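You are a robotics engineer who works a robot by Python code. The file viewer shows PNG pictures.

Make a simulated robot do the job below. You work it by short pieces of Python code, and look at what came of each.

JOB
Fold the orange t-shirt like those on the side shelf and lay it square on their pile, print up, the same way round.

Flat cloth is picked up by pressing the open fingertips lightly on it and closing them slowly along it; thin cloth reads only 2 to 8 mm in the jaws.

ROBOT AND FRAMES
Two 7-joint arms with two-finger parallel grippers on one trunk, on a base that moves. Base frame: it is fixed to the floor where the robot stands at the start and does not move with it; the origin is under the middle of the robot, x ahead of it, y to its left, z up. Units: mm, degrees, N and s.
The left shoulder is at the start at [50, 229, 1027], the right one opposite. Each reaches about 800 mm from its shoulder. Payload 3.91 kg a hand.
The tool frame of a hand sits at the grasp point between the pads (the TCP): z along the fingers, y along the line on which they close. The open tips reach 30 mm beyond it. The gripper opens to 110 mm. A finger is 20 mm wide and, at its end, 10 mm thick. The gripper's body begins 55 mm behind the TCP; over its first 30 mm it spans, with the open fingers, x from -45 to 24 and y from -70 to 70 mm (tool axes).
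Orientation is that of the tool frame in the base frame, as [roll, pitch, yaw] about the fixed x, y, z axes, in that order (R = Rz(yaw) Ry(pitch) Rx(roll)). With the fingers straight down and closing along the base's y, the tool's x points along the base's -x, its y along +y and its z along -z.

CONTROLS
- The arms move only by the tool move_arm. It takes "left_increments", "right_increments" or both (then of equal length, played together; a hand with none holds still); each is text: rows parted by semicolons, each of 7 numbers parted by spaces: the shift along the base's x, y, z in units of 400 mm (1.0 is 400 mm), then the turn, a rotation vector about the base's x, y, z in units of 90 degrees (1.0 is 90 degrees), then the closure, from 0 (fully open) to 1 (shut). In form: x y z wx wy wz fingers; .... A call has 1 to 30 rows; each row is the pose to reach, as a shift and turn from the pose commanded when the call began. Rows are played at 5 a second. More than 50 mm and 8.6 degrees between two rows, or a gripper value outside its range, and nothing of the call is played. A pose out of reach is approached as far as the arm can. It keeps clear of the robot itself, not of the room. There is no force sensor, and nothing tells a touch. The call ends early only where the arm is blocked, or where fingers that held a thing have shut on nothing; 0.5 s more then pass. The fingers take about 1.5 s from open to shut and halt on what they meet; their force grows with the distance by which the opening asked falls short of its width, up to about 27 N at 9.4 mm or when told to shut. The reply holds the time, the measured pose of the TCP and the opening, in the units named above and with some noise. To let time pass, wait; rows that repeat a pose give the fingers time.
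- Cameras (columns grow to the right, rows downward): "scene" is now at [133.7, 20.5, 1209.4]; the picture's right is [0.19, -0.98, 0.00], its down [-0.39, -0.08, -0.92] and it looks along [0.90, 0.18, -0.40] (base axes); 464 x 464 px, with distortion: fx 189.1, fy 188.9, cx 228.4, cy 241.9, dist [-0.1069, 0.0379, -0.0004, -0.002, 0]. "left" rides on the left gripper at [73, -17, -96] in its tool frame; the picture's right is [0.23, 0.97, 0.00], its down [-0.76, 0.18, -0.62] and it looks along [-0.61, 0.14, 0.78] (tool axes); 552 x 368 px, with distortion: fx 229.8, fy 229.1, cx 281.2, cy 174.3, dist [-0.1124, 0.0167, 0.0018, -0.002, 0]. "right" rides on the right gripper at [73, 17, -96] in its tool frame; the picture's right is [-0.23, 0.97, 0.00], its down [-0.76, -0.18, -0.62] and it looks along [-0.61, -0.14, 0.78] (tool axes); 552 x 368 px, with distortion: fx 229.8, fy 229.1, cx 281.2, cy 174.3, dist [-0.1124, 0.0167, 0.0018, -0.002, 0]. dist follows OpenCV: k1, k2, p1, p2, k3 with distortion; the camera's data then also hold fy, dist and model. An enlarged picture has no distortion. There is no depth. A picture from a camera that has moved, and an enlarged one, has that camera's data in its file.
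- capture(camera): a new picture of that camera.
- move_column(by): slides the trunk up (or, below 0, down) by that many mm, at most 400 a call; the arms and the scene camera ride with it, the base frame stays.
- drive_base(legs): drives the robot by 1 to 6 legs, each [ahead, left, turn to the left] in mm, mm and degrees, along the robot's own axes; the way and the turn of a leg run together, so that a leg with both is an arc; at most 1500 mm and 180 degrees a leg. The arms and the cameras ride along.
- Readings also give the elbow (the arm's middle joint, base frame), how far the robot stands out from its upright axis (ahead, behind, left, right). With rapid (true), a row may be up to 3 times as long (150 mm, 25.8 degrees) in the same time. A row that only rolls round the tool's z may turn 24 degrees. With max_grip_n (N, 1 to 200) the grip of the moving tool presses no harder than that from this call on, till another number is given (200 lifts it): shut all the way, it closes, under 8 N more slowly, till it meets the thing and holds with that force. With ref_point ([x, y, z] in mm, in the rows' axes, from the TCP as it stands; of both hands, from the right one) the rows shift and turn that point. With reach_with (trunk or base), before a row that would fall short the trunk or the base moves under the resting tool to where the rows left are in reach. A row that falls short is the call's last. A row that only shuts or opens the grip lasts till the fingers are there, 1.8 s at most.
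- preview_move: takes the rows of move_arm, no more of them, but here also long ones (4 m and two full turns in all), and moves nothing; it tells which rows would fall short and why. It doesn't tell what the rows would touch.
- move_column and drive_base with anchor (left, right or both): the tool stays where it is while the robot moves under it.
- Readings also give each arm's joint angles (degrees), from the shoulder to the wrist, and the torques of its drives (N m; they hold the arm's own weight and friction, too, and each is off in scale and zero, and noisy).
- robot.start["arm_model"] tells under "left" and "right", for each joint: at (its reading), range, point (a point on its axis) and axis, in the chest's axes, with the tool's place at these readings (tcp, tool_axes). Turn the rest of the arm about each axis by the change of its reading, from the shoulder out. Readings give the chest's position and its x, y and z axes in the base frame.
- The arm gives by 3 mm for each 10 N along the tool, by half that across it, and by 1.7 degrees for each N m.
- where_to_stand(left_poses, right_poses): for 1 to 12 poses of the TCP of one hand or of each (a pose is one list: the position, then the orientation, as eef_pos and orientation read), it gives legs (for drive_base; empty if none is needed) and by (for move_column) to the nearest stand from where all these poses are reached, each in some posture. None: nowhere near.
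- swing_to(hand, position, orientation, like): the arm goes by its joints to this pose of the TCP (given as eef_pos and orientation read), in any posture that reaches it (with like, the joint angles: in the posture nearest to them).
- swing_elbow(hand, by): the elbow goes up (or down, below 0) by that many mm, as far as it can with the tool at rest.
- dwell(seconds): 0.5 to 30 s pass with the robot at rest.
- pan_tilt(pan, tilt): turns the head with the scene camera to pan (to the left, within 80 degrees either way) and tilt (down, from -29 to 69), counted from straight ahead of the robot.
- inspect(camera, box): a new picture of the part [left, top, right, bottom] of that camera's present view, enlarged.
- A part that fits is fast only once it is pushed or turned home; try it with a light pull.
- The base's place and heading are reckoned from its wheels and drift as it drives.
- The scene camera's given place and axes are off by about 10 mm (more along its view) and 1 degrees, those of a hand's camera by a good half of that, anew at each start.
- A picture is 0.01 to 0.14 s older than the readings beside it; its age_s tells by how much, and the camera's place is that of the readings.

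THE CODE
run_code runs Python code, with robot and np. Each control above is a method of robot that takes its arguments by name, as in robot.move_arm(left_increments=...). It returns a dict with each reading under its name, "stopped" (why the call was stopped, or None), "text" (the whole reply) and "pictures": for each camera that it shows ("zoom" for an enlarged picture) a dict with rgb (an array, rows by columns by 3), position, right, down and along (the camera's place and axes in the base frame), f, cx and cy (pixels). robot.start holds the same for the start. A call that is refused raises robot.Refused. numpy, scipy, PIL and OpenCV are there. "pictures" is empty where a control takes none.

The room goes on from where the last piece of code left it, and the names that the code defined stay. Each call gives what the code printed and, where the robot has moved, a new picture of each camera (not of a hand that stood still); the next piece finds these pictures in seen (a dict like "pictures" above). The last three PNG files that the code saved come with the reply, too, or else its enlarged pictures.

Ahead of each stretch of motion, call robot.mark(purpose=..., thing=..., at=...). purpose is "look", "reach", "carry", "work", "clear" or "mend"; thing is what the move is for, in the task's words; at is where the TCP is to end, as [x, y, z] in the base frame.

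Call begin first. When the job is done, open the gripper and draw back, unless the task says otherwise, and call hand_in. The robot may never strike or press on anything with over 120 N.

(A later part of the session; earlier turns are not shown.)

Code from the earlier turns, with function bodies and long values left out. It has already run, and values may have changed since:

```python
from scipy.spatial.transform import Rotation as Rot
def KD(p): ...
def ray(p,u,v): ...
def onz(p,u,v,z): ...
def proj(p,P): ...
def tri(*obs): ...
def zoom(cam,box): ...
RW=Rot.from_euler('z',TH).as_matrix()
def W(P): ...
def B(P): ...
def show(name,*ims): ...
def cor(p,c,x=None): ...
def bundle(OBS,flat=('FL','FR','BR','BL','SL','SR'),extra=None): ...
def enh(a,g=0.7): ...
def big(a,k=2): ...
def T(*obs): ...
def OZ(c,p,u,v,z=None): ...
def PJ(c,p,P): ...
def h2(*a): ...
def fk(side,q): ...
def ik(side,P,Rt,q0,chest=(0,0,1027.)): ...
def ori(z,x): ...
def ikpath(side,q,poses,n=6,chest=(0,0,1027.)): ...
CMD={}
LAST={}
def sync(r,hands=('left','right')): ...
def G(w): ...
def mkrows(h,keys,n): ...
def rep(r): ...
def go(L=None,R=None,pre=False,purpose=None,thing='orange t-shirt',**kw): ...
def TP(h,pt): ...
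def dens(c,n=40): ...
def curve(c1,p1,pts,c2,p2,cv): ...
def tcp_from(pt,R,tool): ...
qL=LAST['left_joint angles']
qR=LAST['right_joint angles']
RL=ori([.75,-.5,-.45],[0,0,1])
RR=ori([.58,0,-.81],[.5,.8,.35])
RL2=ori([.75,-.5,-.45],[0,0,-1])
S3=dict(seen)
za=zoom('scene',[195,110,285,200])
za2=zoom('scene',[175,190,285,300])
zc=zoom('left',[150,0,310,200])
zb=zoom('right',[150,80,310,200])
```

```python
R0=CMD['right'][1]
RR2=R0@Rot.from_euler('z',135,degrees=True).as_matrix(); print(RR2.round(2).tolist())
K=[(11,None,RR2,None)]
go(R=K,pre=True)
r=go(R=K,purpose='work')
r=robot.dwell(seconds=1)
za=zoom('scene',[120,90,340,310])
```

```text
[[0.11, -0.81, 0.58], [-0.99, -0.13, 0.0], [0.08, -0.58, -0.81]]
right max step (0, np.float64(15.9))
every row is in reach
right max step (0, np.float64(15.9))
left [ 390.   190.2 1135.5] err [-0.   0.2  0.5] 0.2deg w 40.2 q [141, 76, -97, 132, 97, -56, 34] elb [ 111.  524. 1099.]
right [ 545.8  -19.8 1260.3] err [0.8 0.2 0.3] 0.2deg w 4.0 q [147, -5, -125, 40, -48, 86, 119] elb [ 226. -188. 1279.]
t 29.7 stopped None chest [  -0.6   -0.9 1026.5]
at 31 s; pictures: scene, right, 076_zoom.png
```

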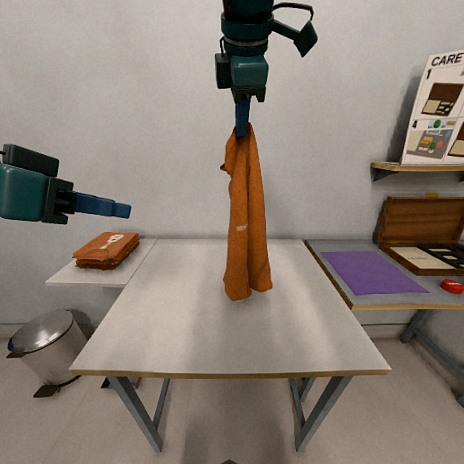

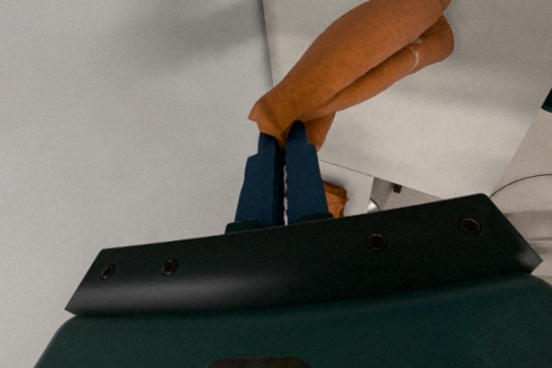

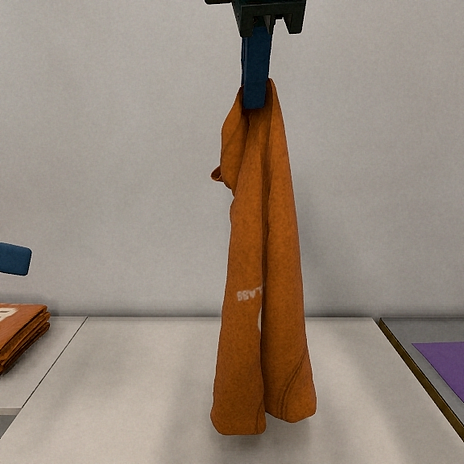

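```python
S4=dict(seen)
pl=robot.capture(camera='left')['pictures']['left']
za=zoom('scene',[205,120,270,185]); zc=zoom('left',[150,70,330,210]); zb=zoom('right',[225,60,365,170])
show('a',big(enh(za['rgb'])));show('b',big(enh(zc['rgb'])),pl['rgb']);show('c',big(enh(zb['rgb'])))
```

```text
at 35 s; pictures: a.png, b.png, c.png
```

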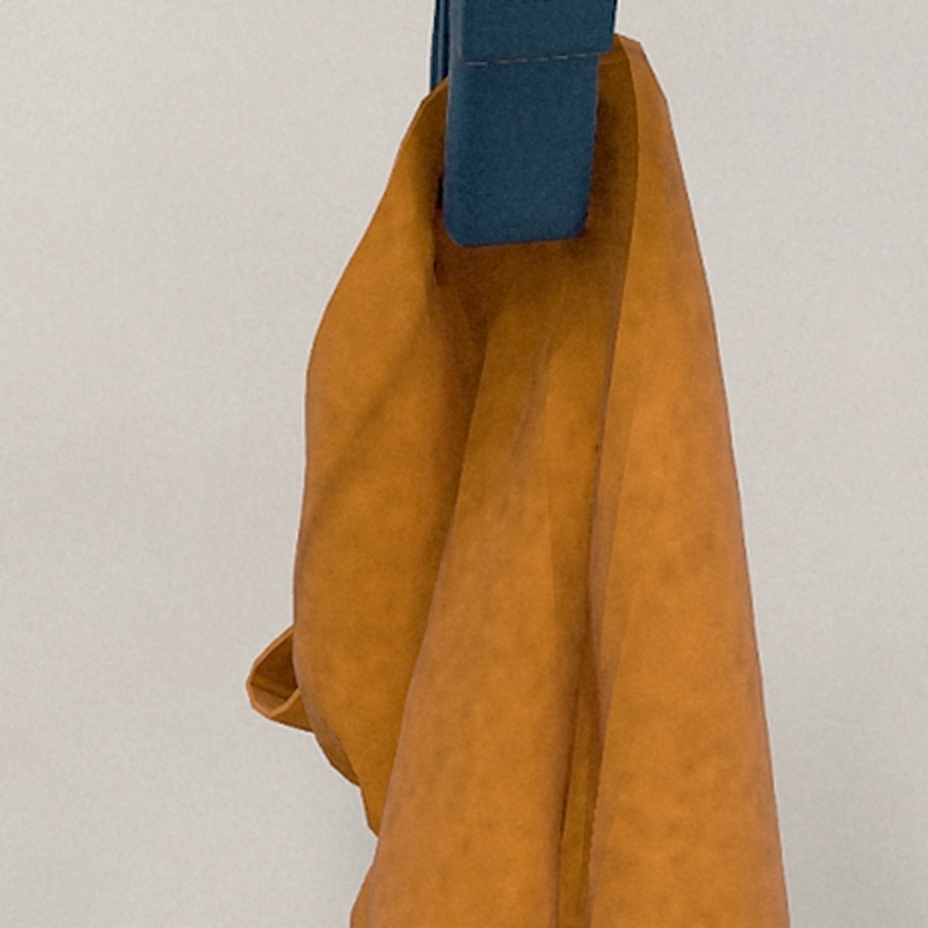

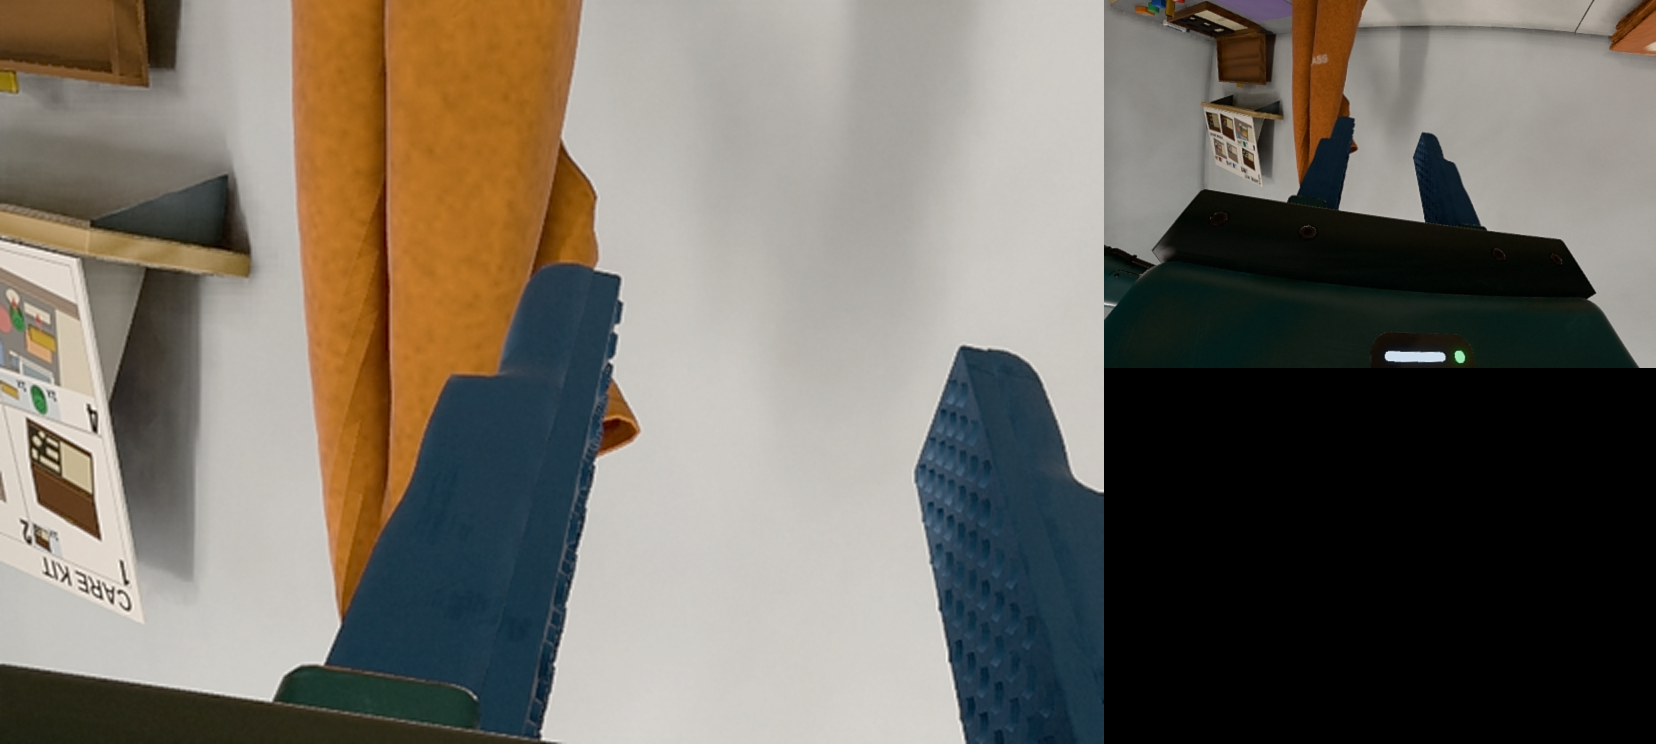

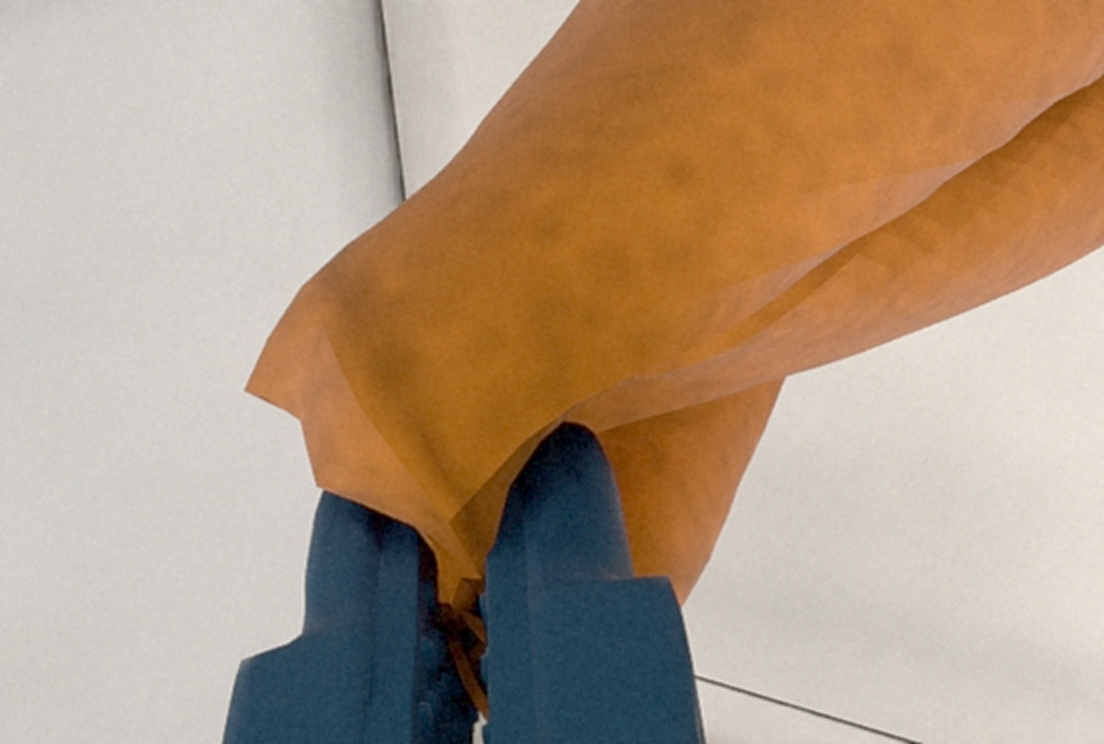

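```python
print(T(('scene',za,124,343),('left',zc,320,216)))
print(T(('scene',za,180,392),('left',zc,298,98)))
print(TP('right',[0,0,30]))
qL=LAST['left_joint angles']
RL3=ori([.4,-.85,-.3],[0,0,-1])
ikpath('left',qL,[([540,150,1195],RL3),([590,50,1175],RL3)],n=10)
```

```text
(array([ 626. ,   20.2, 1161. ]), [1.2, 1.2])
(array([ 617.8,   -3.4, 1114.5]), [29.1, 29.1])
[ 563.2  -19.8 1235.9]
left [ 540  150 1195] [108.  51. -73.  85. 131. -55. -28.] 0.0 elbow [ 250.  457. 1096.]
left [ 590   50 1175] [104.  34. -74.  76. 123. -48. -25.] 0.2 elbow [ 307.  388. 1099.]
at 35 s; pictures: none, as the robot has not moved
```

```python
RL3=ori([.3,-.92,-.25],[0,0,-1])
r=go(L=[(9,[555,125,1200],RL3,G(50))],purpose='reach')
zc=zoom('left',[180,20,390,200]); za=zoom('scene',[205,120,270,185])
show('b',big(enh(zc['rgb'])))
```

```text
left [ 555.2  124.7 1200.7] err [ 0.2 -0.3  0.7] 0.4deg w 50.2 q [108, 45, -77, 76, 142, -56, -40] elb [ 269.  432. 1106.]
right [ 545.7  -20.2 1260.1] err [ 0.7 -0.2  0.1] 0.3deg w 4.0 q [147, -4, -125, 41, -49, 85, 119] elb [ 226. -189. 1280.]
t 37.2 stopped None chest [  -0.6   -0.9 1027.1]
at 38 s; pictures: scene, left, b.png
```

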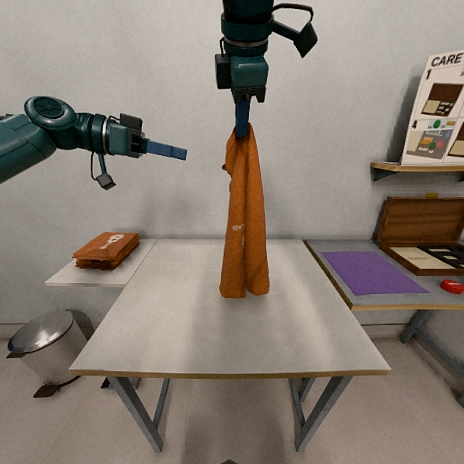

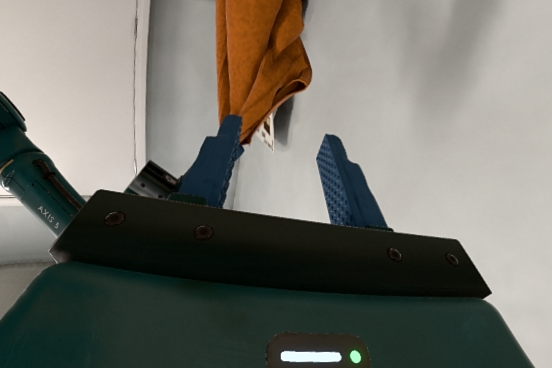

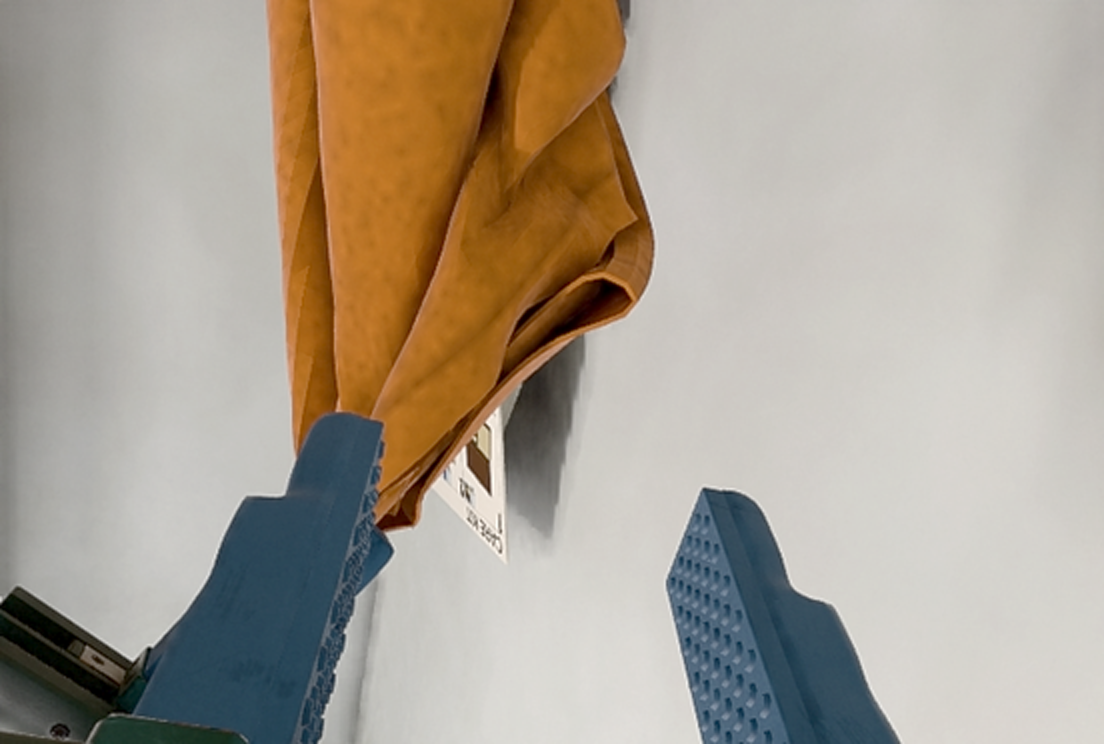

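```python
zc=zoom('left',[245,45,345,135]); za=zoom('scene',[212,140,252,180]);zb=zoom('right',[235,70,345,170])
show('a',big(enh(za['rgb'])));show('b',big(enh(zc['rgb'])));show('c',big(enh(zb['rgb'])))
```

```text
at 38 s; pictures: a.png, b.png, c.png
```

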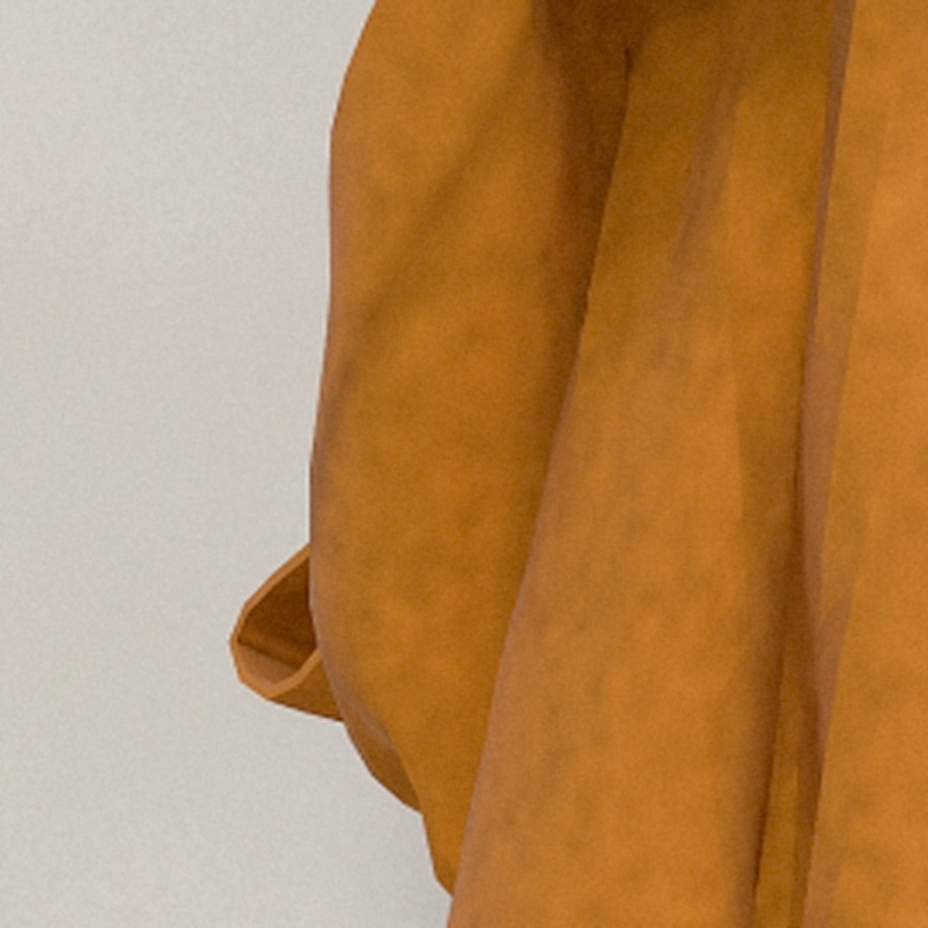

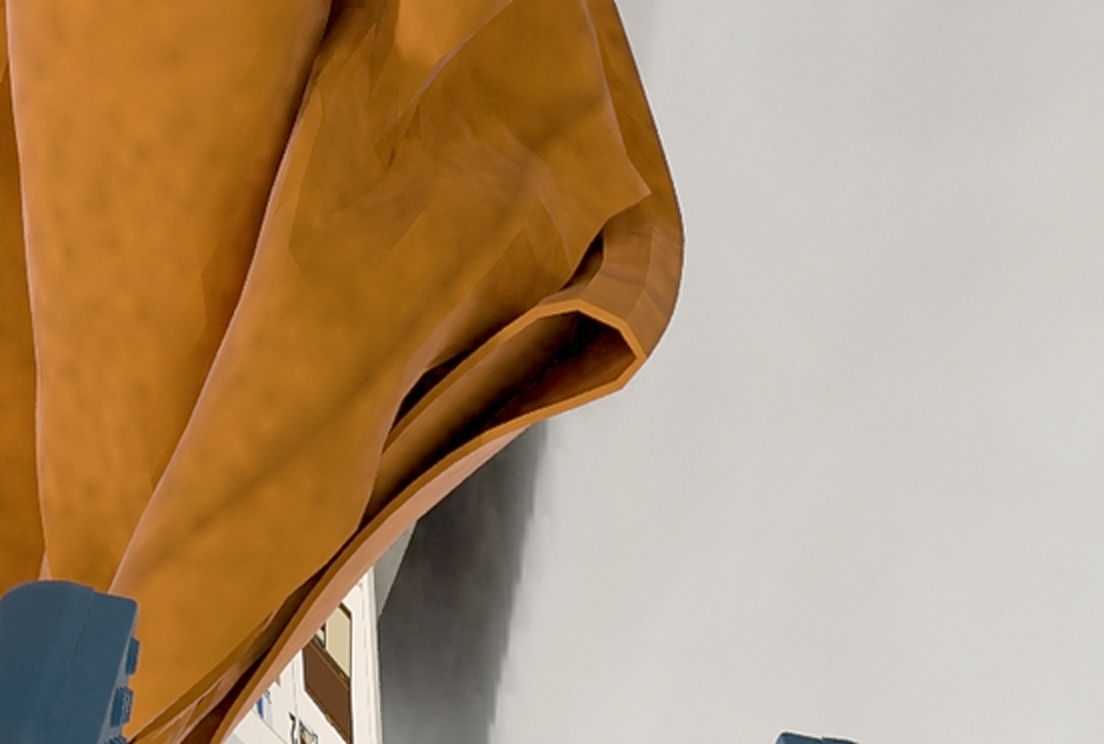

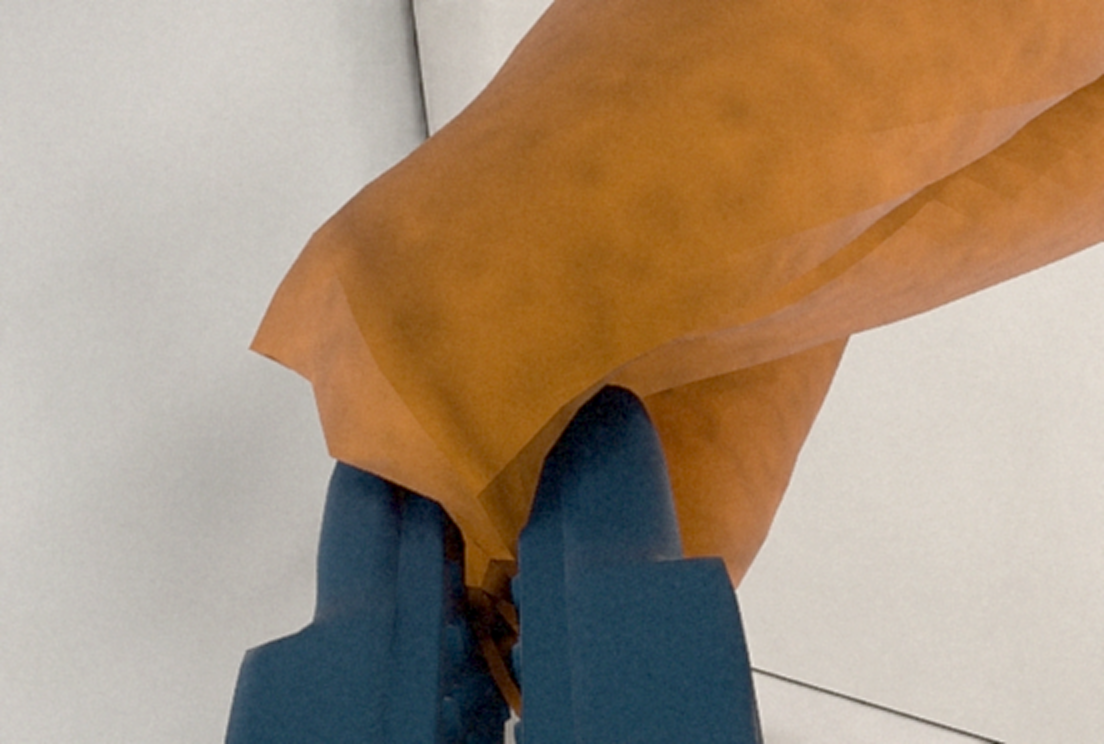

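```python
zs_=zoom('scene',[205,120,270,185]); show('a',big(enh(zs_['rgb'])))
sil=[(190,-8),(172,38),(165,68),(164,150),(157,230),(155,300),(170,358),(190,395),(210,407)]
curve('left',zc,[h2(*p) for p in [(200,680),(260,620),(310,575),(365,515),(385,450),(415,380),(470,345),(400,330),(450,250),(530,170)]],'scene',za,sil)
print('A',T(('scene',za,116,322),('left',zc,322,178)))
print(TP('left',[0,0,30]),W(cor(zc,'left')['position']))
for y in(10,0,-10,-20):
    out=[]
    for p in [(650,193),(570,280),(200,420),(290,130),(110,580)]:
        o,d=ray(cor(zc,'left'),*h2(*p)); o=W(o);d=d@RW; out.append(o+d*(y-o[1])/d[1])
    print(out)
```

```text
(100.0, 340.0) [ 573.3    8.5 1209.1] [0.0, 0.0]
(130.0, 310.0) [ 579.9    8.7 1200.5] [0.2, 0.2]
(155.0, 287.5) [ 585.2    9.2 1193.3] [0.2, 0.2]
(182.5, 257.5) [ 590.7   10.2 1184.5] [0.2, 0.2]
(192.5, 225.0) [ 591.4   10.7 1176.3] [0.1, 0.1]
(207.5, 190.0) [ 593.5   10.7 1167.3] [0.2, 0.2]
(235.0, 172.5) [ 600.3    9.8 1162.4] [0.2, 0.2]
(200.0, 165.0) [ 590.8    9.4 1162.5] [0.2, 0.2]
(225.0, 125.0) [ 596.7    5.4 1151.9] [0.1, 0.1]
(265.0, 85.0) [ 608.1   -0.8 1142.6] [2.0, 2.0]
A (array([ 619.4,   20.1, 1159.7]), [1.1, 1.1])
[ 564.3   97.1 1193. ] [ 505.9  229.2 1154.8]
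[array([ 619.8,   10. , 1140.2]), array([ 611.7,   10. , 1152.1]), array([ 567.4,   10. , 1177.1]), array([ 572.5,   10. , 1143.9]), array([ 559.4,   10. , 1197.8])]
[array([ 625. ,    0. , 1139.5]), array([ 616.5,    0. , 1152. ]), array([ 570.2,    0. , 1178.2]), array([ 575.5,    0. , 1143.4]), array([ 561.8,    0. , 1199.7])]
[array([ 630.2,  -10. , 1138.8]), array([ 621.3,  -10. , 1151.9]), array([ 573. ,  -10. , 1179.2]), array([ 578.6,  -10. , 1142.9]), array([ 564.2,  -10. , 1201.7])]
[array([ 635.4,  -20. , 1138.2]), array([ 626.1,  -20. , 1151.7]), array([ 575.8,  -20. , 1180.2]), array([ 581.6,  -20. , 1142.4]), array([ 566.7,  -20. , 1203.7])]
at 38 s; pictures: a.png
```

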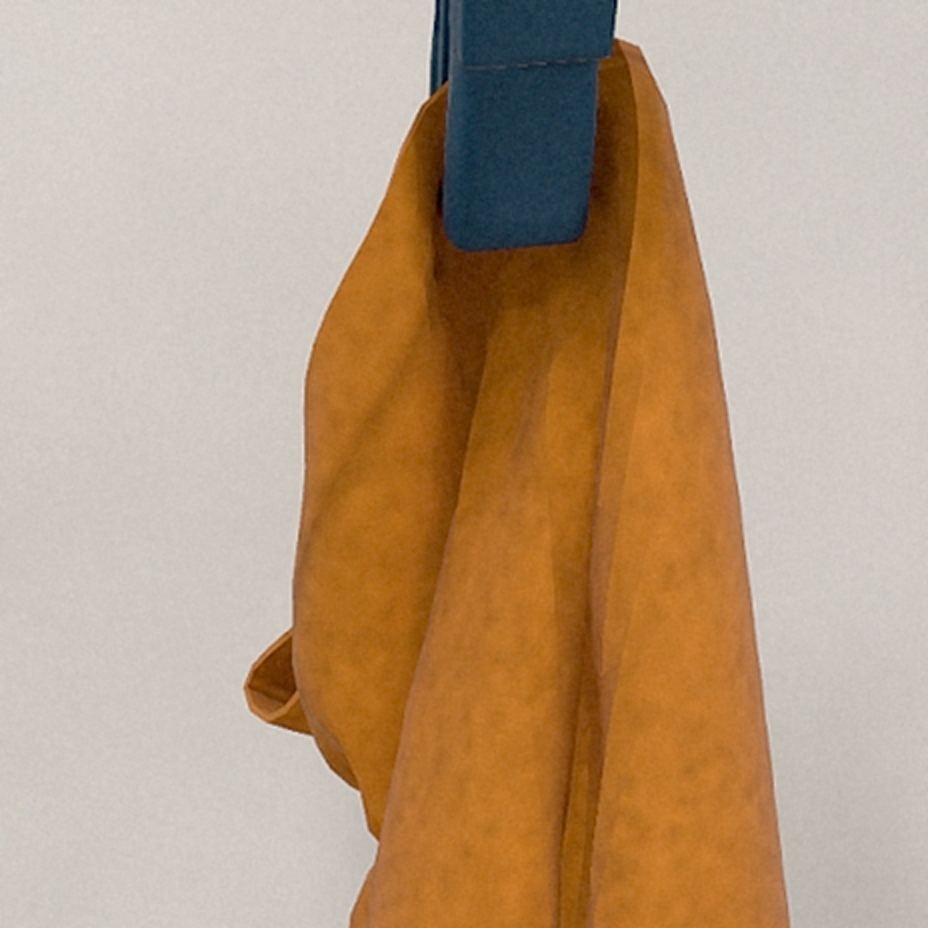

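```python
def oriy(z,y):
    z=np.array(z,float);z/=np.linalg.norm(z);y=np.array(y,float);y-=z*(y@z);y/=np.linalg.norm(y)
    return np.array([np.cross(y,z),y,z]).T
RL4=oriy([.08,-.99,.05],[.8,.09,.58]); tip=[0,0,30]
K=[(7,tcp_from([614,38,1160],RL4,tip),RL4,G(30))]
go(L=K,pre=True)
r=go(L=K,purpose='reach')
zc=zoom('left',[210,60,350,190]); za=zoom('scene',[195,135,255,195])
show('a',big(enh(za['rgb'])));show('b',big(enh(zc['rgb'])))
```

```text
left max step (17, np.float64(7.9))
every row is in reach
left [ 612.1   67.6 1158.5] err [ 0.5 -0.3  0. ] 0.1deg w 30.4 q [86, 24, -49, 54, 141, -66, -96] elb [ 339.  339. 1018.]
right [ 545.6  -20.4 1260.3] err [ 0.6 -0.4  0.3] 0.2deg w 4.0 q [147, -4, -125, 41, -49, 85, 119] elb [ 226. -189. 1280.]
t 39.5 stopped None chest [  -0.7   -1.  1027. ]
at 40 s; pictures: scene, left, a.png, b.png
```

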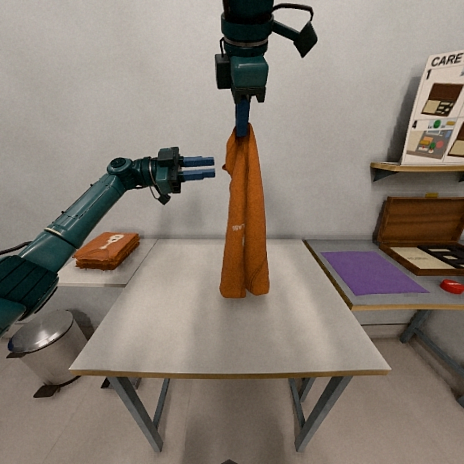

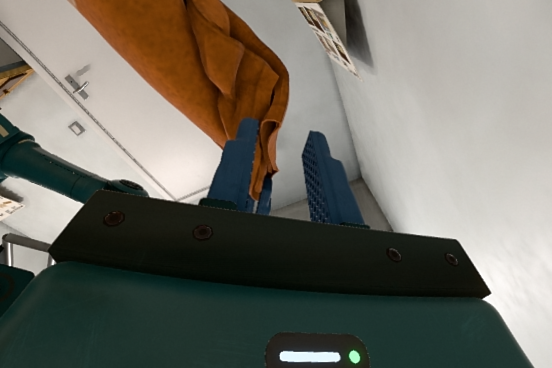

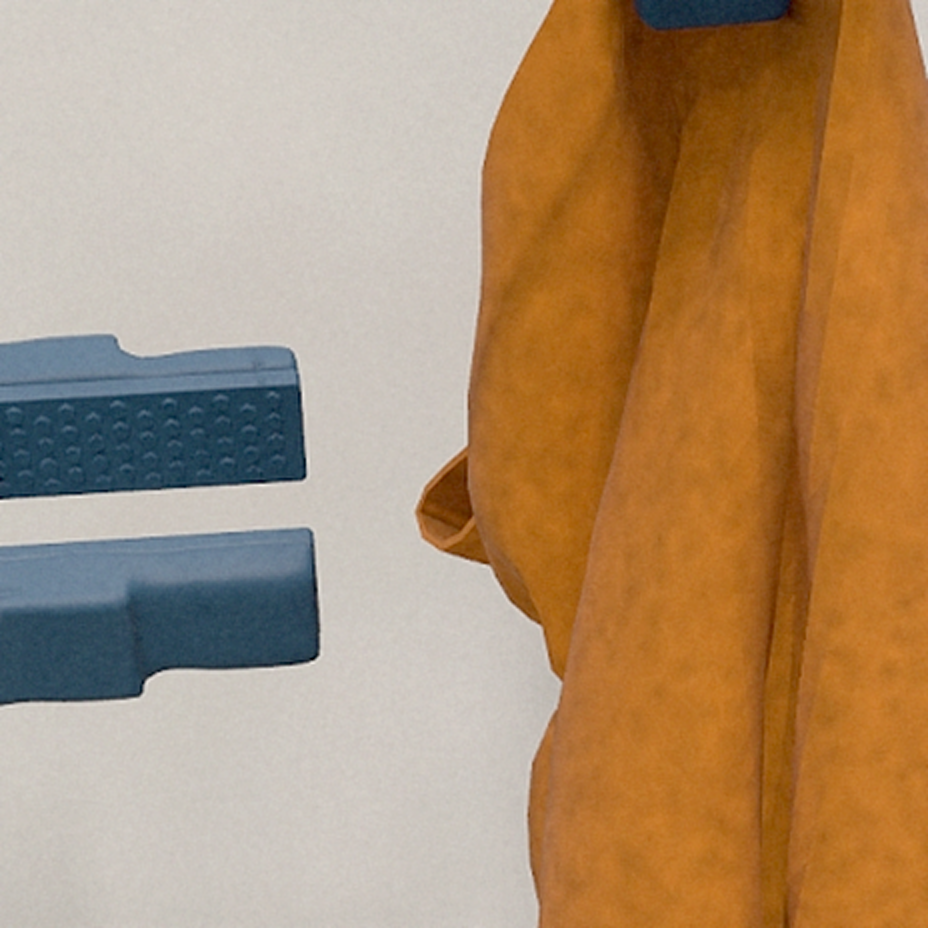

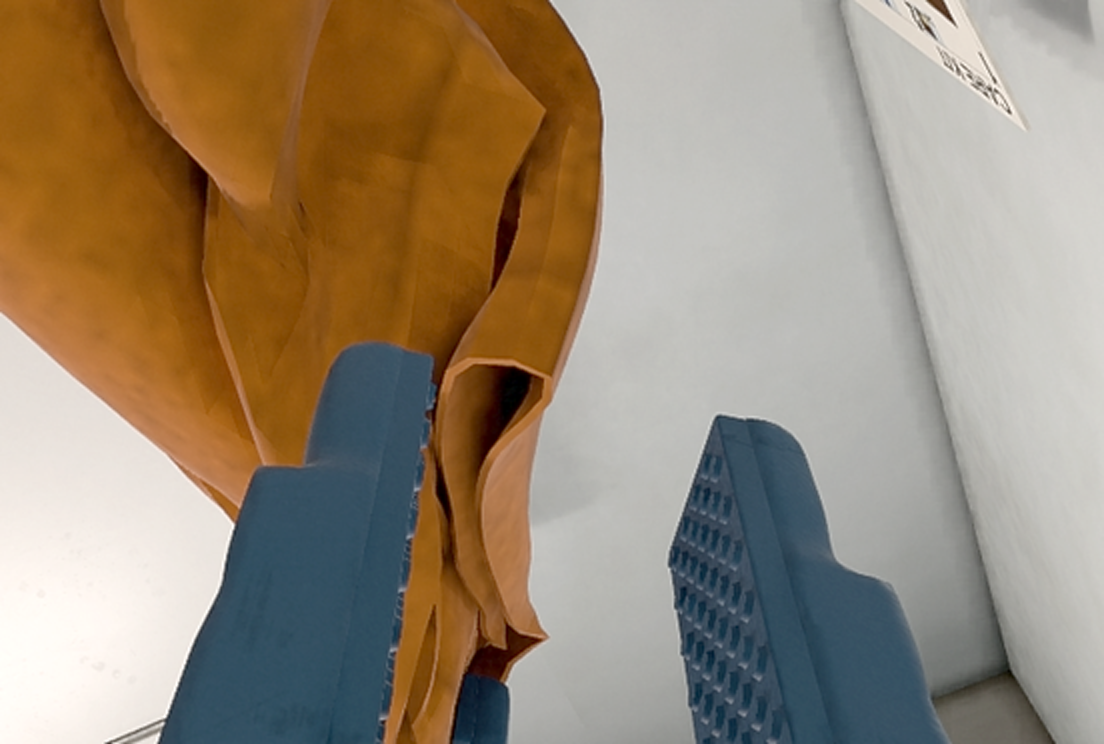

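```python
def toolc(h,P):
    R=RW.T@Rot.from_euler('xyz',LAST[h+'_orientation'],degrees=True).as_matrix()
    return (np.array(P)-W(LAST[h+'_eef_pos']))@R
for a,b in [((417,515),(550,378)),((445,550),(462,360))]:
    X,e=T(('scene',za,*h2(*a)),('left',zc,*h2(*b))); print(X,e,toolc('left',X))
tips=[[sx*10,sy*15.2,30] for sy in(1,-1) for sx in(1,-1)]
print(2*PJ('scene',za,TP('left',tips))); print(2*PJ('left',zc,TP('left',tips)))
```

```text
[ 618.5   19.8 1160.6] [0.2, 0.2] [ 1.7  1.9 48.2]
[ 608.6   14.8 1156.1] [0.1, 0.1] [-0.5 -9.2 52.2]
[[305.2 503.1]
 [297.8 405.4]
 [315.8 635.3]
 [308.6 540.1]]
[[678.9 408.4]
 [633.2 550.6]
 [414.6 353.5]
 [388.9 504.2]]
at 40 s; pictures: none, as the robot has not moved
```

```python
P=CMD['left'][0]+RL4@[-2,0,32]
r=go(L=[(4,P,None,G(28)),(5,None,None,1.)],purpose='reach')
zc=zoom('left',[210,60,350,190]); za=zoom('scene',[195,135,255,195])
show('a',big(enh(za['rgb'])));show('b',big(enh(zc['rgb'])))
```

```text
left [ 613.1   35.8 1161.8] err [ 0.1 -0.2  0.1] 0.1deg w 1.8 q [86, 20, -49, 53, 139, -63, -96] elb [ 345.  320. 1020.]
right [ 545.7  -20.4 1260.2] err [ 0.7 -0.4  0.2] 0.3deg w 4.0 q [147, -4, -125, 41, -49, 85, 119] elb [ 226. -189. 1280.]
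t 42.0 stopped None chest [  -0.6   -1.  1027. ]
at 42 s; pictures: scene, left, a.png, b.png
```

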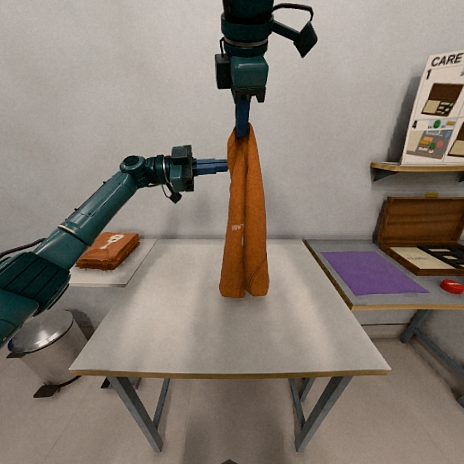

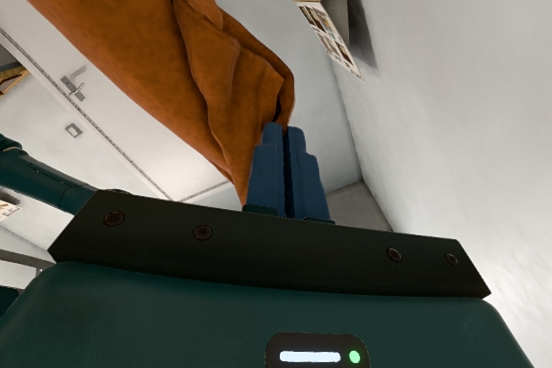

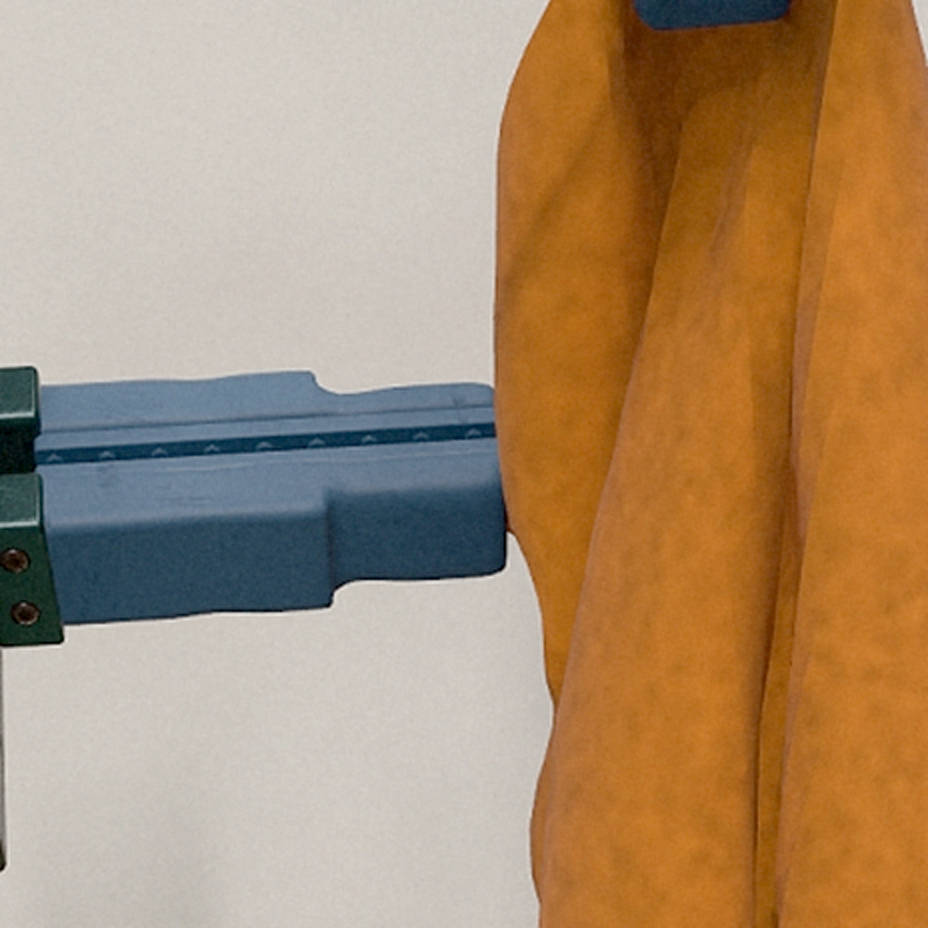

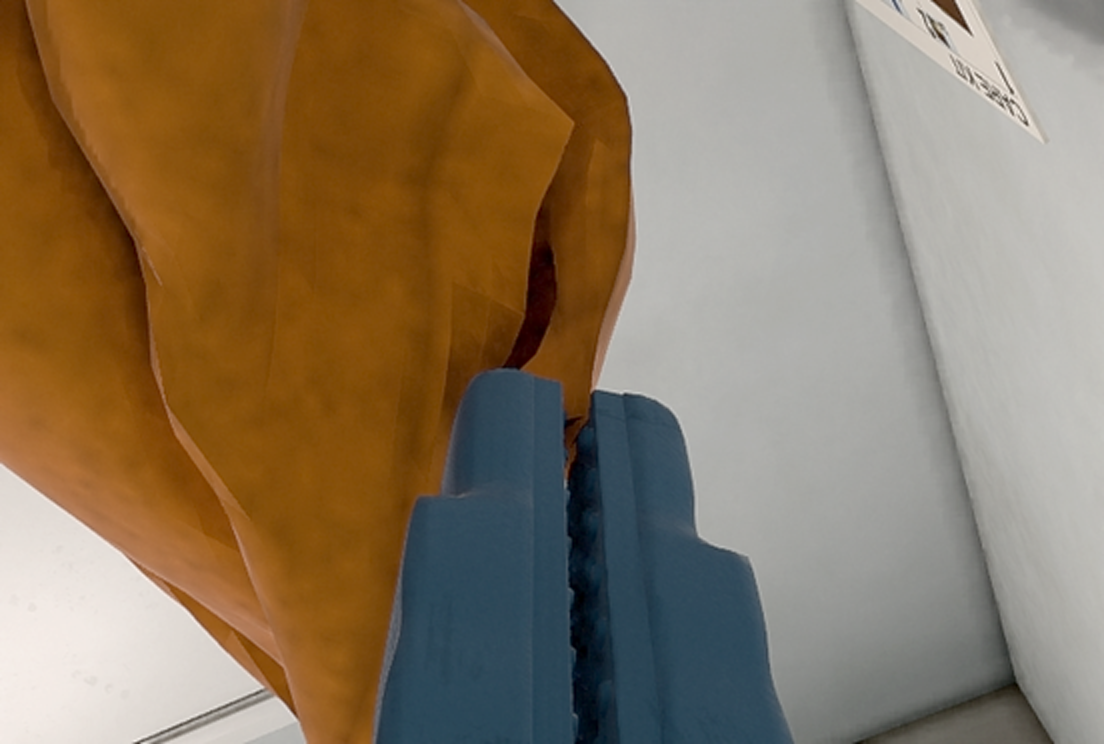

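```python
RL5=oriy([.2,-.9,-.38],[.95,.25,.1])
K=[(7,tcp_from([590,78,1228],RL5,tip),RL5,None)]
r=go(L=K,purpose='work')
zc=zoom('left',[210,60,350,190]); za=zoom('scene',[175,110,265,200])
show('a',big(enh(za['rgb'])));show('b',big(enh(zc['rgb'])))
```

```text
left [ 583.6  104.9 1239.9] err [-0.4 -0.2  0.5] 0.2deg w 1.8 q [111, 26, -66, 48, 132, -79, -47] elb [ 313.  350. 1136.]
right [ 545.4  -20.3 1260.3] err [ 0.4 -0.3  0.3] 0.3deg w 4.0 q [147, -5, -125, 41, -48, 85, 119] elb [ 226. -189. 1280.]
t 43.9 stopped None chest [  -0.8   -1.  1026.9]
at 45 s; pictures: scene, left, a.png, b.png
```

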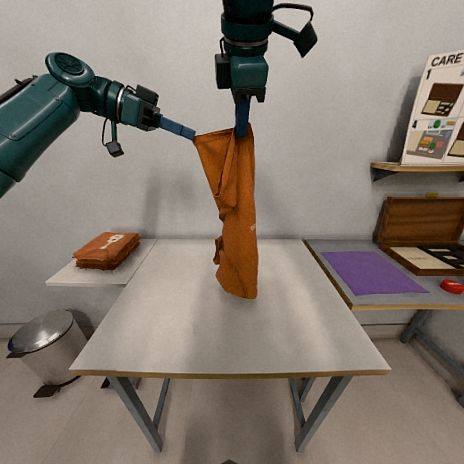

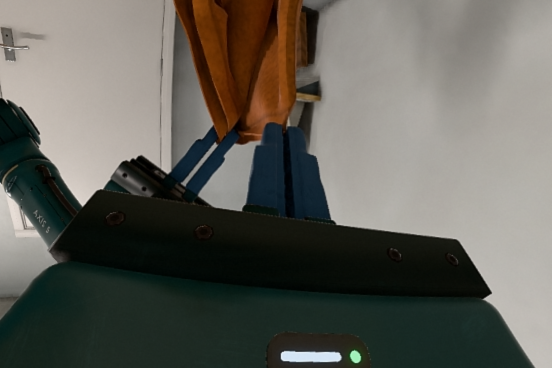

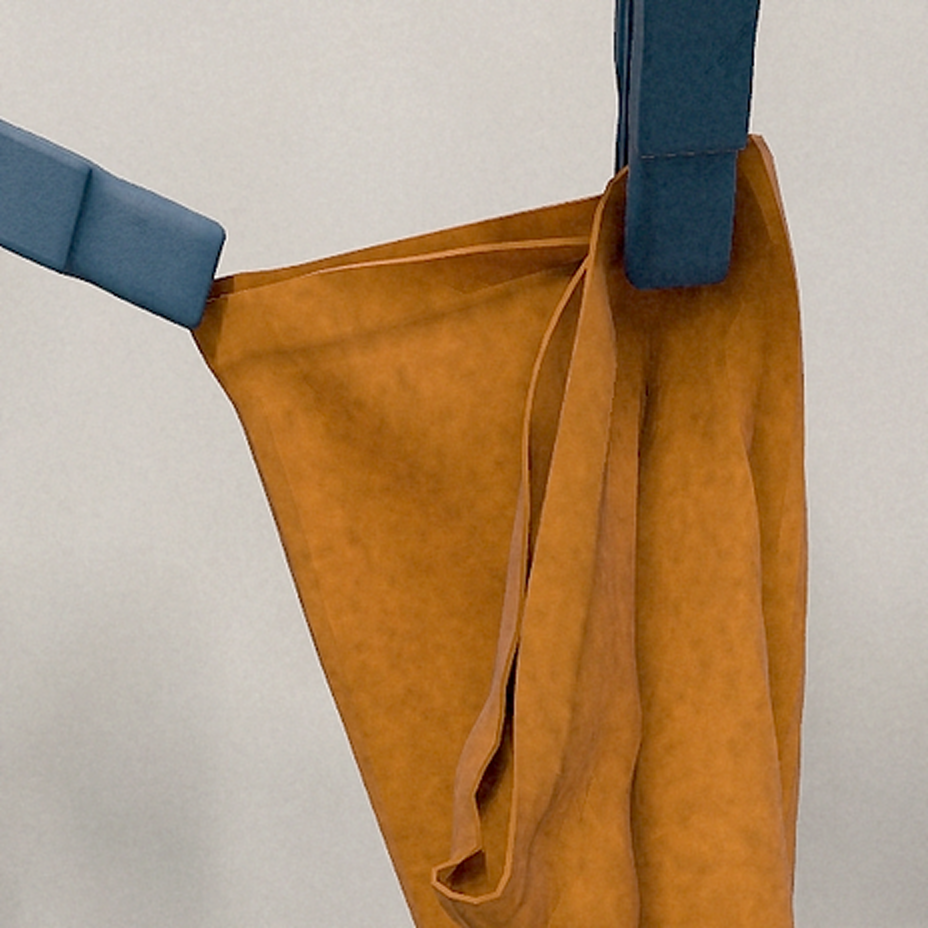

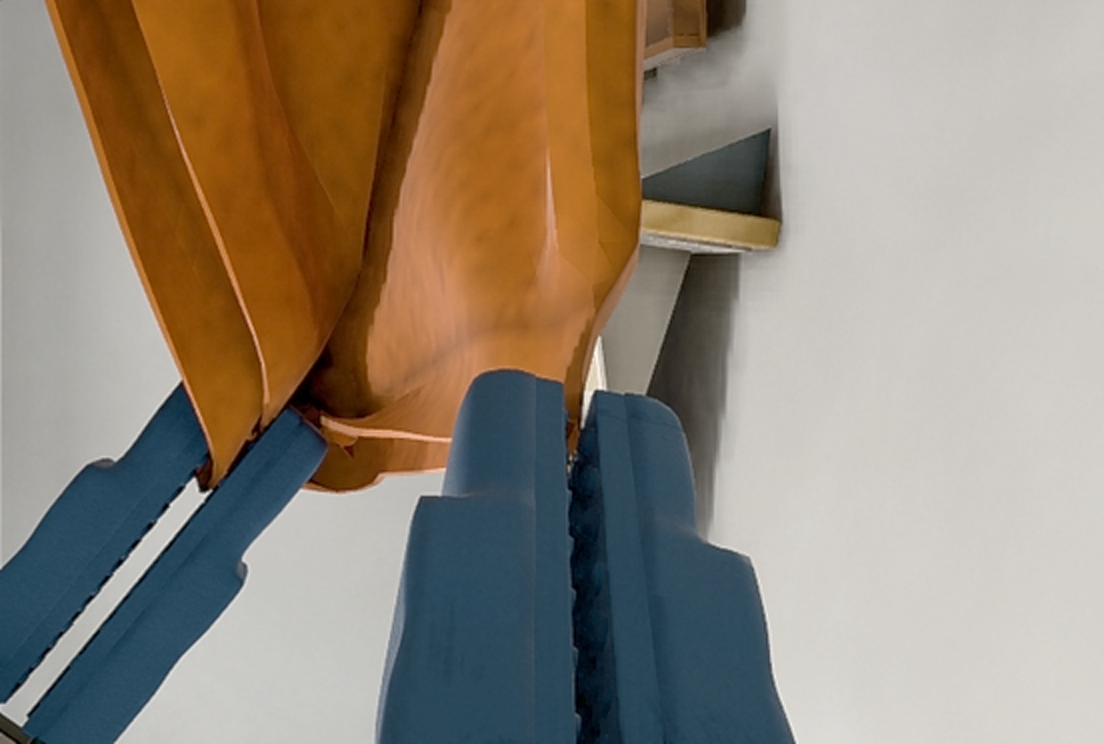

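```python
RL6=oriy([.25,-.5,-.83],[.96,.1,.22]); RR3=oriy([.25,.72,-.64],[-.97,.18,-.17])
P0=CMD['right'][0]; z0=CMD['right'][1][:,2]
KR=[(2,None,None,G(26)),(4,P0-z0*32+[0,-10,0],None,G(32)),(12,tcp_from([500,-70,1270],RR3,tip),RR3,None)]
KL=[(4,None,None,None),(13,tcp_from([520,25,1255],RL6,tip),RL6,None)]
go(L=KL,R=KR,pre=True)
r=go(L=KL,R=KR,purpose='reach')
r=robot.dwell(seconds=1)
zb=zoom('right',[170,20,390,190]); za=zoom('scene',[175,95,275,195])
show('a',big(enh(za['rgb'])));show('b',big(enh(zb['rgb'])))
```

```text
left max step (17, np.float64(5.8))
right max step (18, np.float64(9.9))
every row is in reach
right max step (18, np.float64(9.9))
Traceback (most recent call last):
  File "code36", line 6, in <module>
    r=go(L=KL,R=KR,purpose='reach')
  File "code14", line 41, in go
    r=robot.move_arm(**a,**kw)
Refused: row 8 steps farther than a row can; nothing moved
at 47 s; pictures: scene
```

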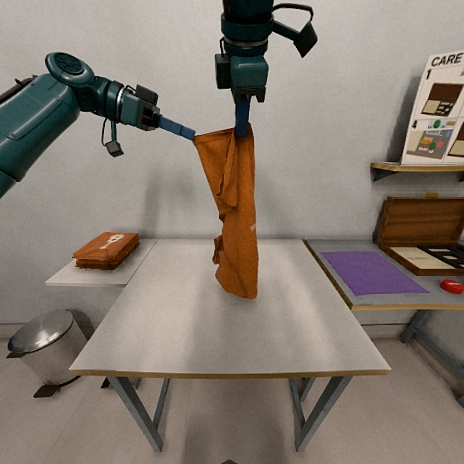

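```python
P0=CMD['right'][0]; z0=CMD['right'][1][:,2]; print(P0,CMD['left'][0],CMD['left'][2],CMD['right'][2])
KR=[(2,None,None,G(26)),(4,P0-z0*32+[0,-10,0],None,G(32)),(15,tcp_from([500,-70,1270],RR3,tip),RR3,None)]
KL=[(5,None,None,None),(15,tcp_from([520,25,1255],RL6,tip),RL6,None)]
r=go(L=KL,R=KR,purpose='reach')
r=robot.dwell(seconds=1)
zb=zoom('right',[170,20,390,190]); za=zoom('scene',[175,95,275,195])
show('a',big(enh(za['rgb'])));show('b',big(enh(zb['rgb'])))
```

```text
[ 545.  -20. 1260.] [ 584.   105.1 1239.4] 1.0 1.0
left [ 512.9   40.2 1280.3] err [0.4 0.2 0.4] 0.3deg w 1.8 q [131, 8, -79, 36, 120, -100, -43] elb [ 279.  253. 1235.]
right [ 492.9  -91.8 1289.4] err [ 0.5 -0.1  0.1] 0.2deg w 31.8 q [144, 27, -110, 59, -24, 78, 134] elb [ 224. -356. 1252.]
t 50.5 stopped None chest [  -0.6   -0.7 1026.9]
at 52 s; pictures: scene, right, left, a.png, b.png
```

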